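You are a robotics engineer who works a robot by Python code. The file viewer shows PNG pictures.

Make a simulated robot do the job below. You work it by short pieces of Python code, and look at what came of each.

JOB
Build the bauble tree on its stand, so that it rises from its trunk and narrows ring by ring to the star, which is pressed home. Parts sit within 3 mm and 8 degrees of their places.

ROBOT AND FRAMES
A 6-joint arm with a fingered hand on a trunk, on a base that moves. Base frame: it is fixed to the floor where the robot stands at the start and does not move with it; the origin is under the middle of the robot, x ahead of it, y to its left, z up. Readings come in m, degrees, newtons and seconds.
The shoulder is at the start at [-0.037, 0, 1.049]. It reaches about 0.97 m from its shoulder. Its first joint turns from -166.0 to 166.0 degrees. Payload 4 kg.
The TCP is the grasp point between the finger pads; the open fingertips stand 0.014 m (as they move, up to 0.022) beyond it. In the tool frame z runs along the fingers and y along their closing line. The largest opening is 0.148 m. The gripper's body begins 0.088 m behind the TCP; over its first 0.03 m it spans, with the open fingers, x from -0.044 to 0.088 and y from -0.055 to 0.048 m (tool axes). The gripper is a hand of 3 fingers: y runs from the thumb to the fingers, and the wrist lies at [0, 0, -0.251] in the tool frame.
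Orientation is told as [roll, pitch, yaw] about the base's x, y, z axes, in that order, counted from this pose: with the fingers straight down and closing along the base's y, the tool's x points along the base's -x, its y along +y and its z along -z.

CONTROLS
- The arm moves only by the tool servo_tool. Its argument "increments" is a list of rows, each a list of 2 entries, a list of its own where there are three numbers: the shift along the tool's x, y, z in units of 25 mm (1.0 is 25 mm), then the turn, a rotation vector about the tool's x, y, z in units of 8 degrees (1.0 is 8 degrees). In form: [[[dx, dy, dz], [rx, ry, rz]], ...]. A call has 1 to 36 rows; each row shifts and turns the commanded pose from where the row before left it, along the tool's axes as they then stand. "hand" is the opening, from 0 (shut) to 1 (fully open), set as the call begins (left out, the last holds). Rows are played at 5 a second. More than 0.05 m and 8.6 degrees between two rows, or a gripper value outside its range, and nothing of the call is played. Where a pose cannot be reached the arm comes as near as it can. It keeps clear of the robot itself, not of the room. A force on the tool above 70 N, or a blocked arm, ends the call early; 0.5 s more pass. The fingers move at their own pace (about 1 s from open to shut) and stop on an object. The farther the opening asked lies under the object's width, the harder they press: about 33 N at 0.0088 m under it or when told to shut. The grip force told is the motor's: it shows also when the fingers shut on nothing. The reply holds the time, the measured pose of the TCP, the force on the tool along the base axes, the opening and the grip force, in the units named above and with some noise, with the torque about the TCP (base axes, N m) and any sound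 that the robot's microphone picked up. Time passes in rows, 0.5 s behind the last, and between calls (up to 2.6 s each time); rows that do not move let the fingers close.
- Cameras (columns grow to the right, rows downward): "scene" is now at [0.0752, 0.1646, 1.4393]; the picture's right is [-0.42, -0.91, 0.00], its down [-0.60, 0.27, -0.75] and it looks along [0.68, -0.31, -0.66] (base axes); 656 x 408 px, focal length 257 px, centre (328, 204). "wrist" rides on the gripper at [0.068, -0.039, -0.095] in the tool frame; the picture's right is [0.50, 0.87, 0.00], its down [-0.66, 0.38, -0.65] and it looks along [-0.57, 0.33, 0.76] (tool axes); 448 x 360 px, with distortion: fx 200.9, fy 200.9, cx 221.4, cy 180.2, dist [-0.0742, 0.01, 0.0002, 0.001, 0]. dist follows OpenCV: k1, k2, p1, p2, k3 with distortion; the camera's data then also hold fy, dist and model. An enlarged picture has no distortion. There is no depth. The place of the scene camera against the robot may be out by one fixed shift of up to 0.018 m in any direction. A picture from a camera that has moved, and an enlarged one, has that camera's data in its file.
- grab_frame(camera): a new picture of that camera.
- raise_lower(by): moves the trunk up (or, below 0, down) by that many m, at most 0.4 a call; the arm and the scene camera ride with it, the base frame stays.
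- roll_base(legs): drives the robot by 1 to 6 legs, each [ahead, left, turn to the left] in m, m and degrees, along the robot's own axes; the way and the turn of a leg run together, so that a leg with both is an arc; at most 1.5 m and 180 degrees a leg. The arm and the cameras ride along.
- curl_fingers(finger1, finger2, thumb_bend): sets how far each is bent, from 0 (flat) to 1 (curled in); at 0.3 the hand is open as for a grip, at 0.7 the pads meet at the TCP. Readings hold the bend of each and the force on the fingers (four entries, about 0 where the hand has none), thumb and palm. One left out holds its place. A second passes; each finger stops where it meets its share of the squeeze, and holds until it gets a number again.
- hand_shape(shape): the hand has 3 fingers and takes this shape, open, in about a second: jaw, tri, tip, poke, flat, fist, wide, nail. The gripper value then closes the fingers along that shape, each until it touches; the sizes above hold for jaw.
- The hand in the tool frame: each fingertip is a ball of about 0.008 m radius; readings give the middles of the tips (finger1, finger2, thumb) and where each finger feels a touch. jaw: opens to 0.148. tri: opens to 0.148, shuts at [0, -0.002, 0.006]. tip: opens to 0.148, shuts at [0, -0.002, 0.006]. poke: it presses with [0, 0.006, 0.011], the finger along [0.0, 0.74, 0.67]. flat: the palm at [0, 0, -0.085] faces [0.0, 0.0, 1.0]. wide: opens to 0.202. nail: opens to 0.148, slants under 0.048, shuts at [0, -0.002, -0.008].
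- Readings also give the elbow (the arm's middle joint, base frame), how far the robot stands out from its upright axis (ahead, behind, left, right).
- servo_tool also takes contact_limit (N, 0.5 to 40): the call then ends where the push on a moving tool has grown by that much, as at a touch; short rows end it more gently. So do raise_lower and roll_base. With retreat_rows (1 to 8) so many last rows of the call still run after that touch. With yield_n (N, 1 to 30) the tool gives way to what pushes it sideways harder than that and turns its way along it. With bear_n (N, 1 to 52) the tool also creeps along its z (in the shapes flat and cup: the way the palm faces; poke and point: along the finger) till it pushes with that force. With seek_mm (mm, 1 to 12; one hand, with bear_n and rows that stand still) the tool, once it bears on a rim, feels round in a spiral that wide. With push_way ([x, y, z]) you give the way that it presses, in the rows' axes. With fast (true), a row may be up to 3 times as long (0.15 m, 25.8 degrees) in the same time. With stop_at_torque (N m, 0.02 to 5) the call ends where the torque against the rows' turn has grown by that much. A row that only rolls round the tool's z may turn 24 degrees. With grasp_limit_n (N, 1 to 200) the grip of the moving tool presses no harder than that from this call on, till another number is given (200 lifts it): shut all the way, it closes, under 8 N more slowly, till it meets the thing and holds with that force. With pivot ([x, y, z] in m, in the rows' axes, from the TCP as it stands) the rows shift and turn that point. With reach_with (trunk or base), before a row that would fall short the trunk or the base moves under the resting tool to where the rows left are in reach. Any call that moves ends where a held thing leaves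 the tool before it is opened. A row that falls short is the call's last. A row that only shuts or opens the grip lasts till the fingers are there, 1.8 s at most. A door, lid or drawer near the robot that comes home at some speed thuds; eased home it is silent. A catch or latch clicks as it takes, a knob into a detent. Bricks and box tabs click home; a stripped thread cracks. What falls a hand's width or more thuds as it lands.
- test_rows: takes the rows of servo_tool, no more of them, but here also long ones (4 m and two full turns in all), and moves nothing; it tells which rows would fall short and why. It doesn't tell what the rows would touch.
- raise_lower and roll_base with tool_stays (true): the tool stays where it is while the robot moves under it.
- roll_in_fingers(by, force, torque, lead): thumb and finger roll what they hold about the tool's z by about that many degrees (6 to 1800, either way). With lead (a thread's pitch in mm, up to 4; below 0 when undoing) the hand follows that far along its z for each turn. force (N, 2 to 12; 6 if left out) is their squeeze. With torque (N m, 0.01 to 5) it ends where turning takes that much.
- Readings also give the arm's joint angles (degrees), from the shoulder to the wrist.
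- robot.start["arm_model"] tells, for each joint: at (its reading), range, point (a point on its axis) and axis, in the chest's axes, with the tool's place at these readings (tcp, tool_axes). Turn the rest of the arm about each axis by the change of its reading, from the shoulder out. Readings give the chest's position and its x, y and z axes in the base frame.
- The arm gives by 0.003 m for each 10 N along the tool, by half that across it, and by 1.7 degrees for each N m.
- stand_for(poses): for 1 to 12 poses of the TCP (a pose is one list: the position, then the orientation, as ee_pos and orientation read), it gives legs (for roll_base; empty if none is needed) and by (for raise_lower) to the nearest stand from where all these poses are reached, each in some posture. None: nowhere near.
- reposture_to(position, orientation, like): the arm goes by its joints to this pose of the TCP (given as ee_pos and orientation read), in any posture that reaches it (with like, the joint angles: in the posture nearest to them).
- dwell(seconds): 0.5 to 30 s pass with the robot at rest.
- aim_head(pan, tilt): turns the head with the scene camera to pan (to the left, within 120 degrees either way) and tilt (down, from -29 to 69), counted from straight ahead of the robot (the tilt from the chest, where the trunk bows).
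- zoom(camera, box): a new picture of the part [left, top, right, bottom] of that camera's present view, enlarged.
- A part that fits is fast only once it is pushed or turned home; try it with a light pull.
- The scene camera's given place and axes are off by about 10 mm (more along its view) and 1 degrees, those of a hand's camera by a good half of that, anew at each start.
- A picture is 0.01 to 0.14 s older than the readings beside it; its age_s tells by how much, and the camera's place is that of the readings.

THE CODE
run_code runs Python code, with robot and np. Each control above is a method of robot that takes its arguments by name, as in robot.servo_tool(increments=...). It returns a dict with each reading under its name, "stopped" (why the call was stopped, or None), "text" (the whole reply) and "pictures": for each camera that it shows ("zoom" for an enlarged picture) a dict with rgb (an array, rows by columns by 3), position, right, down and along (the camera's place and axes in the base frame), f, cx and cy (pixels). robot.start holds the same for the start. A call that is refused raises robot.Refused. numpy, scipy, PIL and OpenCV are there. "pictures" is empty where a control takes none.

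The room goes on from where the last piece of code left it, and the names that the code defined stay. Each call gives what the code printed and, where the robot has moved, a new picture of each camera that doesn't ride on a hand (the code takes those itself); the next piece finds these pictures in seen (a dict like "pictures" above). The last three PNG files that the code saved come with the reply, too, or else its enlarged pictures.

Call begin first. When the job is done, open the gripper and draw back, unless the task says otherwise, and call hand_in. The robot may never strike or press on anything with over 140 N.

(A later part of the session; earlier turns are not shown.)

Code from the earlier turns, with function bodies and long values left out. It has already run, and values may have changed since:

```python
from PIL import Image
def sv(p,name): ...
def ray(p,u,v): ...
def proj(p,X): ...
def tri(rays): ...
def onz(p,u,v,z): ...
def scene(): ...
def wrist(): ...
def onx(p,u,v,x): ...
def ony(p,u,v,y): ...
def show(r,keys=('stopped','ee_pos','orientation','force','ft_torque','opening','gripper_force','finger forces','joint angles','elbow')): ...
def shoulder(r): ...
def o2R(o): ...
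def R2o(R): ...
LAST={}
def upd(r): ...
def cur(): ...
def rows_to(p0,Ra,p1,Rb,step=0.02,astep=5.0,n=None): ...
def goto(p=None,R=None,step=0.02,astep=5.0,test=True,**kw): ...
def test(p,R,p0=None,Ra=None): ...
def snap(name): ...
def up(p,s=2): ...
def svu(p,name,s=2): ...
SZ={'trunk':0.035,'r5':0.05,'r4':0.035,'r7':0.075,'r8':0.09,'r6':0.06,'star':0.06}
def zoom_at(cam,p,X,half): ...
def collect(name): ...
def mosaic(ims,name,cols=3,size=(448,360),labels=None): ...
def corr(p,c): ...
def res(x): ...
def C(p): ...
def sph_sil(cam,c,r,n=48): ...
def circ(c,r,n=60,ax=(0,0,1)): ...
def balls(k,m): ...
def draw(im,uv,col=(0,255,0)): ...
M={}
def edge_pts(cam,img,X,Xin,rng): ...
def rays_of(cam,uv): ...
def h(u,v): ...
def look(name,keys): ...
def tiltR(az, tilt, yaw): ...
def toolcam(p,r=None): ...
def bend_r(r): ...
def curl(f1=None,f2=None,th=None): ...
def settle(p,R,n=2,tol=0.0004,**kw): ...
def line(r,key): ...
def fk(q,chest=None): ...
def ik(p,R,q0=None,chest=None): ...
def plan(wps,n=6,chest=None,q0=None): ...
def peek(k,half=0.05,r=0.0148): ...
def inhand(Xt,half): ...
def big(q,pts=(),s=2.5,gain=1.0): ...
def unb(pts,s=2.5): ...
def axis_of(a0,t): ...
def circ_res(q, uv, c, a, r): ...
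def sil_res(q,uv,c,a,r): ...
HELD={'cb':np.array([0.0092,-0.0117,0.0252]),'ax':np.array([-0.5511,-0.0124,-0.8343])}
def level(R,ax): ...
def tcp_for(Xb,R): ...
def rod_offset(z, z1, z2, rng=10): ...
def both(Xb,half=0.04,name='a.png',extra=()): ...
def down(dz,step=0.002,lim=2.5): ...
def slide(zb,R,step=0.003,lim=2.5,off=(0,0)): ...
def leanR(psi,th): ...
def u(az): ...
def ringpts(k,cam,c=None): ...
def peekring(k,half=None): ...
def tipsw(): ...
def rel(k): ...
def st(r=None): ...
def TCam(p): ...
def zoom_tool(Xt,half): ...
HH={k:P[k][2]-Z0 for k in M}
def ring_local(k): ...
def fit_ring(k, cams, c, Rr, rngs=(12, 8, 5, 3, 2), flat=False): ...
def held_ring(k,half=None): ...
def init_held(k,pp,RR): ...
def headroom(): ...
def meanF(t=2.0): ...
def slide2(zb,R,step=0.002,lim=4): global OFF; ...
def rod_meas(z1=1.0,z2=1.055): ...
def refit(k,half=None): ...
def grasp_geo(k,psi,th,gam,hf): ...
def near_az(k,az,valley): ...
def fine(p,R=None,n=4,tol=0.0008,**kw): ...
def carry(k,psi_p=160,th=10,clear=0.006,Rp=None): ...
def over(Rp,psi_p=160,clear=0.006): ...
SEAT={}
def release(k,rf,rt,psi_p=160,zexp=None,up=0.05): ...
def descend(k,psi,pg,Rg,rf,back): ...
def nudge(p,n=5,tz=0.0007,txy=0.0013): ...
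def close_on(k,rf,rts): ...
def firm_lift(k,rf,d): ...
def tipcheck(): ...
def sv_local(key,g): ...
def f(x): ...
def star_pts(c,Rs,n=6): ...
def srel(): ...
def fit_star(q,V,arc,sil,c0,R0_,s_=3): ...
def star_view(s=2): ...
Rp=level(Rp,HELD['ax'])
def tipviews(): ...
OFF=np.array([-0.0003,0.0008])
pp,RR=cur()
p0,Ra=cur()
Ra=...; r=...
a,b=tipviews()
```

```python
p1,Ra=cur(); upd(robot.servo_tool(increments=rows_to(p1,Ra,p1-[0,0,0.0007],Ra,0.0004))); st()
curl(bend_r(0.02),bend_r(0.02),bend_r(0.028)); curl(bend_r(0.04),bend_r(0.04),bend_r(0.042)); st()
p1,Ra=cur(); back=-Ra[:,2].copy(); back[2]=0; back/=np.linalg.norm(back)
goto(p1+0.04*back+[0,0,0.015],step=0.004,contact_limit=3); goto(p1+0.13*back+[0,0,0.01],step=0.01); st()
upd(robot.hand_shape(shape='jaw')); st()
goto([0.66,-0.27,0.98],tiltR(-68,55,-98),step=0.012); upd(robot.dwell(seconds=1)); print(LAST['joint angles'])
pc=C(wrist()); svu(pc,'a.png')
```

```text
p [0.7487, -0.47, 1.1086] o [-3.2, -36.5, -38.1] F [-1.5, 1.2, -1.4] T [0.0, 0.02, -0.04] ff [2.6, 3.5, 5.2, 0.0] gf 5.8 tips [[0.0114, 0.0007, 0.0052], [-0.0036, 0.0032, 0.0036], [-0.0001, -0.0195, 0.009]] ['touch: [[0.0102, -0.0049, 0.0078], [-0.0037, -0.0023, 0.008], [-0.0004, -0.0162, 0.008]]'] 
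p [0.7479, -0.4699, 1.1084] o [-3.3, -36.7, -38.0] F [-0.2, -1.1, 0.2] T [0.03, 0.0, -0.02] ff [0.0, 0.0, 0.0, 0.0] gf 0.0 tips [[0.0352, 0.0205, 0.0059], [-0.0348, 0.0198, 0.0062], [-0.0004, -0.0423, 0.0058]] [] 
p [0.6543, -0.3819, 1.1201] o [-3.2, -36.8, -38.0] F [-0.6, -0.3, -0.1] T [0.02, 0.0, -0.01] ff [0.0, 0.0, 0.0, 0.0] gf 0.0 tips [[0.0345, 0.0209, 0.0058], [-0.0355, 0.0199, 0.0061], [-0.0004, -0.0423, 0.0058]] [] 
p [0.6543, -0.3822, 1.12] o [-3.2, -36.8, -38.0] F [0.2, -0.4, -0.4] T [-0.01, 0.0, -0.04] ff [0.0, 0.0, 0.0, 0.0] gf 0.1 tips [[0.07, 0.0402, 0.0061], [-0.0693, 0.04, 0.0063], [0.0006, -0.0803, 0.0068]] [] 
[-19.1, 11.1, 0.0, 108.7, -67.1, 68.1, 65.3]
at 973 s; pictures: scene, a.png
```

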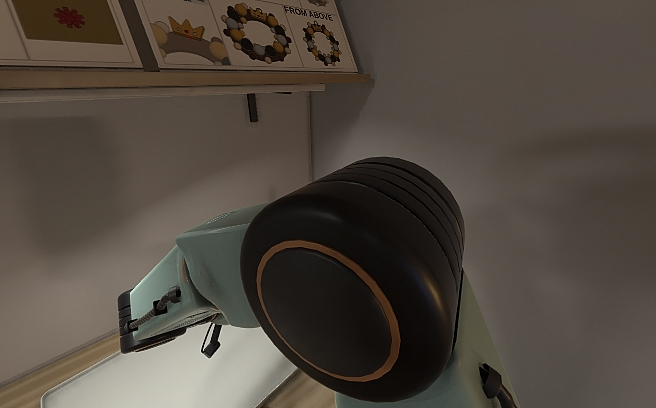

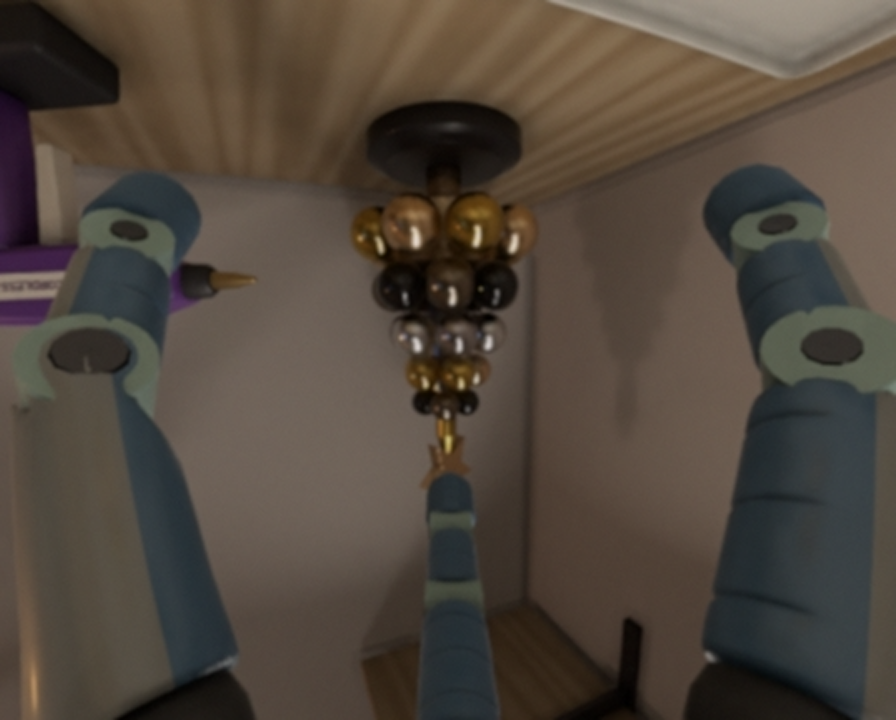

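```python
z1=C(zoom_at('wrist',pc,[0.745,-0.481,0.915],0.075))
goto([0.66,-0.27,1.07],tiltR(-68,50,-98),step=0.012); upd(robot.dwell(seconds=1)); pc2=C(wrist())
z2=C(zoom_at('wrist',pc2,[0.745,-0.481,1.055],0.085))
def up2(z): return big(z,s=2,gain=1.5)[::-1,::-1]
mosaic([up2(z1),up2(z2)],'a.png',cols=2,size=(896,720))
z3=C(zoom_at('wrist',pc2,[0.745,-0.481,0.96],0.13))
for kk in ('r8','r7','r6','r5','r4'):
    z=C(zoom_at('wrist',pc2,SEAT[kk][0]+[0,0,HH[kk]/2],SZ[kk]*0.8)); cc,RRr=SEAT[kk]
    print(kk,cc,'tilt %.1f'%np.degrees(np.arccos(RRr[2,2])))
im=big(z3,[(np.concatenate([sph_sil(z3,b,M[kk][0],30) for b in SEAT[kk][0]+ring_local(kk)@SEAT[kk][1].T if (b-SEAT[kk][0])[:2]@(z3['position']-SEAT[kk][0])[:2]>0]),(0,255,0)) for kk in SEAT],s=2,gain=1.5)[::-1,::-1]
Image.fromarray(np.ascontiguousarray(im)).save('b.png')
plan([([0.56,-0.10,1.08],o2R([0,0,-30]))])
goto([0.56,-0.10,1.08],[0,0,-30],step=0.015); goto([0.50,0.05,1.08],[0,0,-30],step=0.015); st()
robot.aim_head(pan=-35,tilt=35); s=scene(); sv(zoom_at('scene',s,np.array([0.72,-0.46,0.98]),0.2),'c.png')
```

```text
r8 [ 0.7457 -0.4814  0.88  ] tilt 0.3
r7 [ 0.7456 -0.4807  0.9239] tilt 0.4
r6 [ 0.7454 -0.4787  0.9634] tilt 0.3
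r5 [ 0.745  -0.481   0.9985] tilt 0.5
r4 [ 0.7459 -0.4813  1.0302] tilt 0.8
[ 0.56 -0.1   1.08] q [-19.  -3.  92.  -4.  80. -40.] err 0.0 min|q5| 68  elbow [ 0.232 -0.214  1.353] wrist [ 0.56  -0.1    1.331]
p [0.4995, 0.0513, 1.0803] o [-0.2, -0.1, -30.1] F [-0.1, 0.0, -0.4] T [-0.02, 0.0, 0.01] ff [0.0, 0.0, 0.0, 0.1] gf 0.0 tips [[0.0713, 0.0412, 0.0062], [-0.0711, 0.0414, 0.0049], [0.0002, -0.0824, 0.0053]] []
at 984 s; pictures: scene, a.png, b.png, c.png
```

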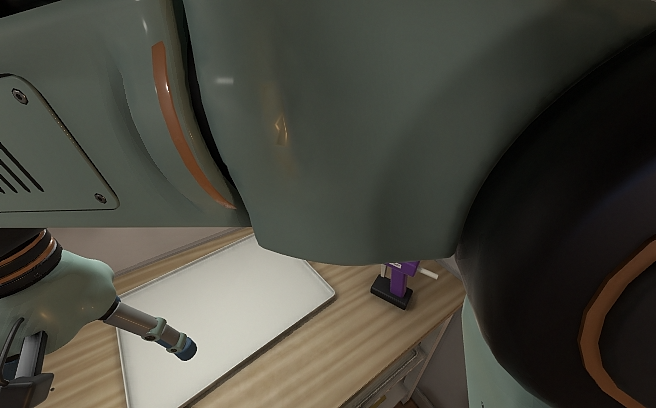

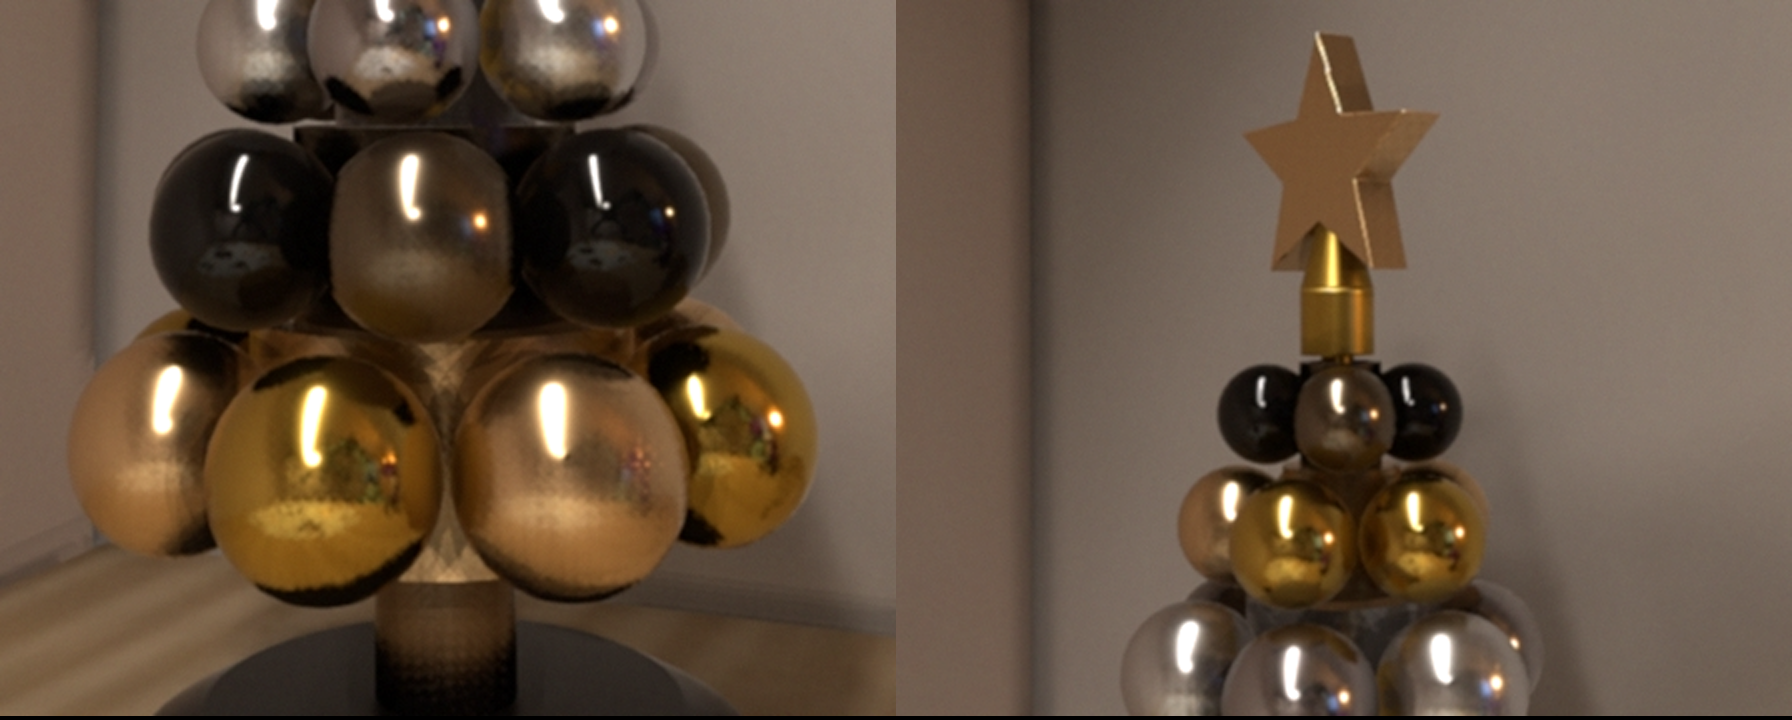

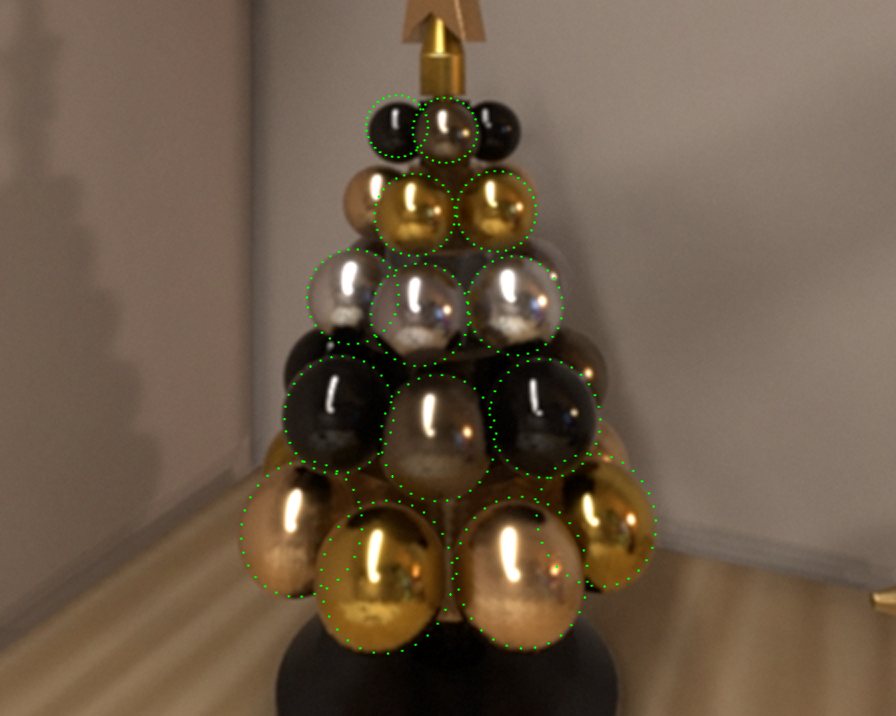

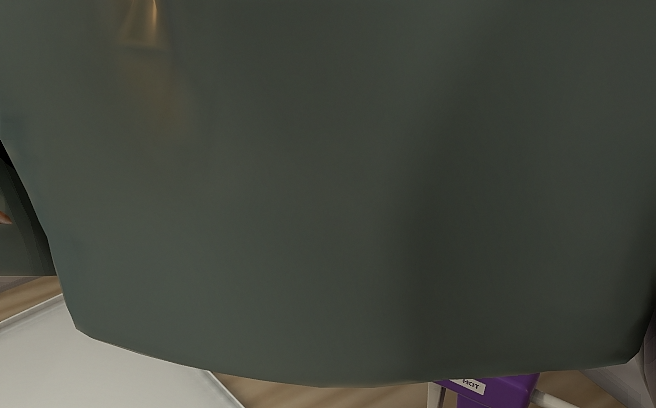

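```python
goto([0.50,-0.20,1.10],[0,0,-30],step=0.015); goto([0.42,-0.30,1.14],[0,0,-30],step=0.015); st()
robot.aim_head(pan=-20,tilt=35); s=scene(); sv(zoom_at('scene',s,np.array([0.72,-0.44,0.97]),0.22),'a.png')
```

```text
p [0.4199, -0.2995, 1.1397] o [0.0, 0.4, -29.6] F [-0.2, -1.0, -0.3] T [0.03, 0.0, 0.03] ff [0.0, 0.1, 0.1, 0.0] gf 0.0 tips [[0.0713, 0.0412, 0.0062], [-0.0711, 0.0414, 0.0049], [0.0002, -0.0824, 0.0053]] []
at 991 s; pictures: scene, a.png
```

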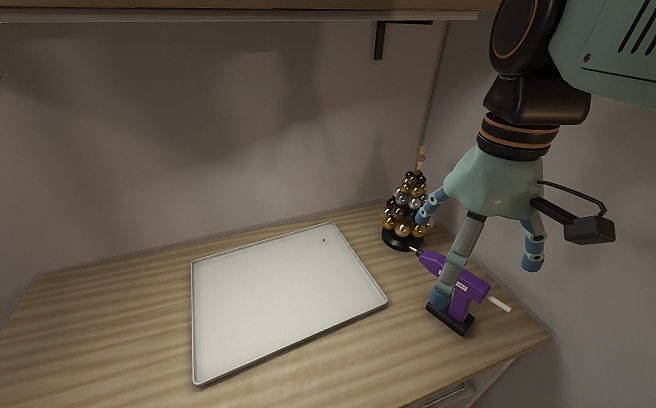

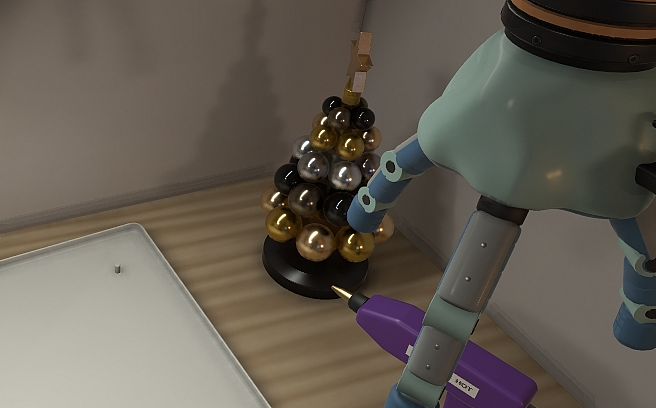

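Request:
hand_in()

```text
Handed in.
```

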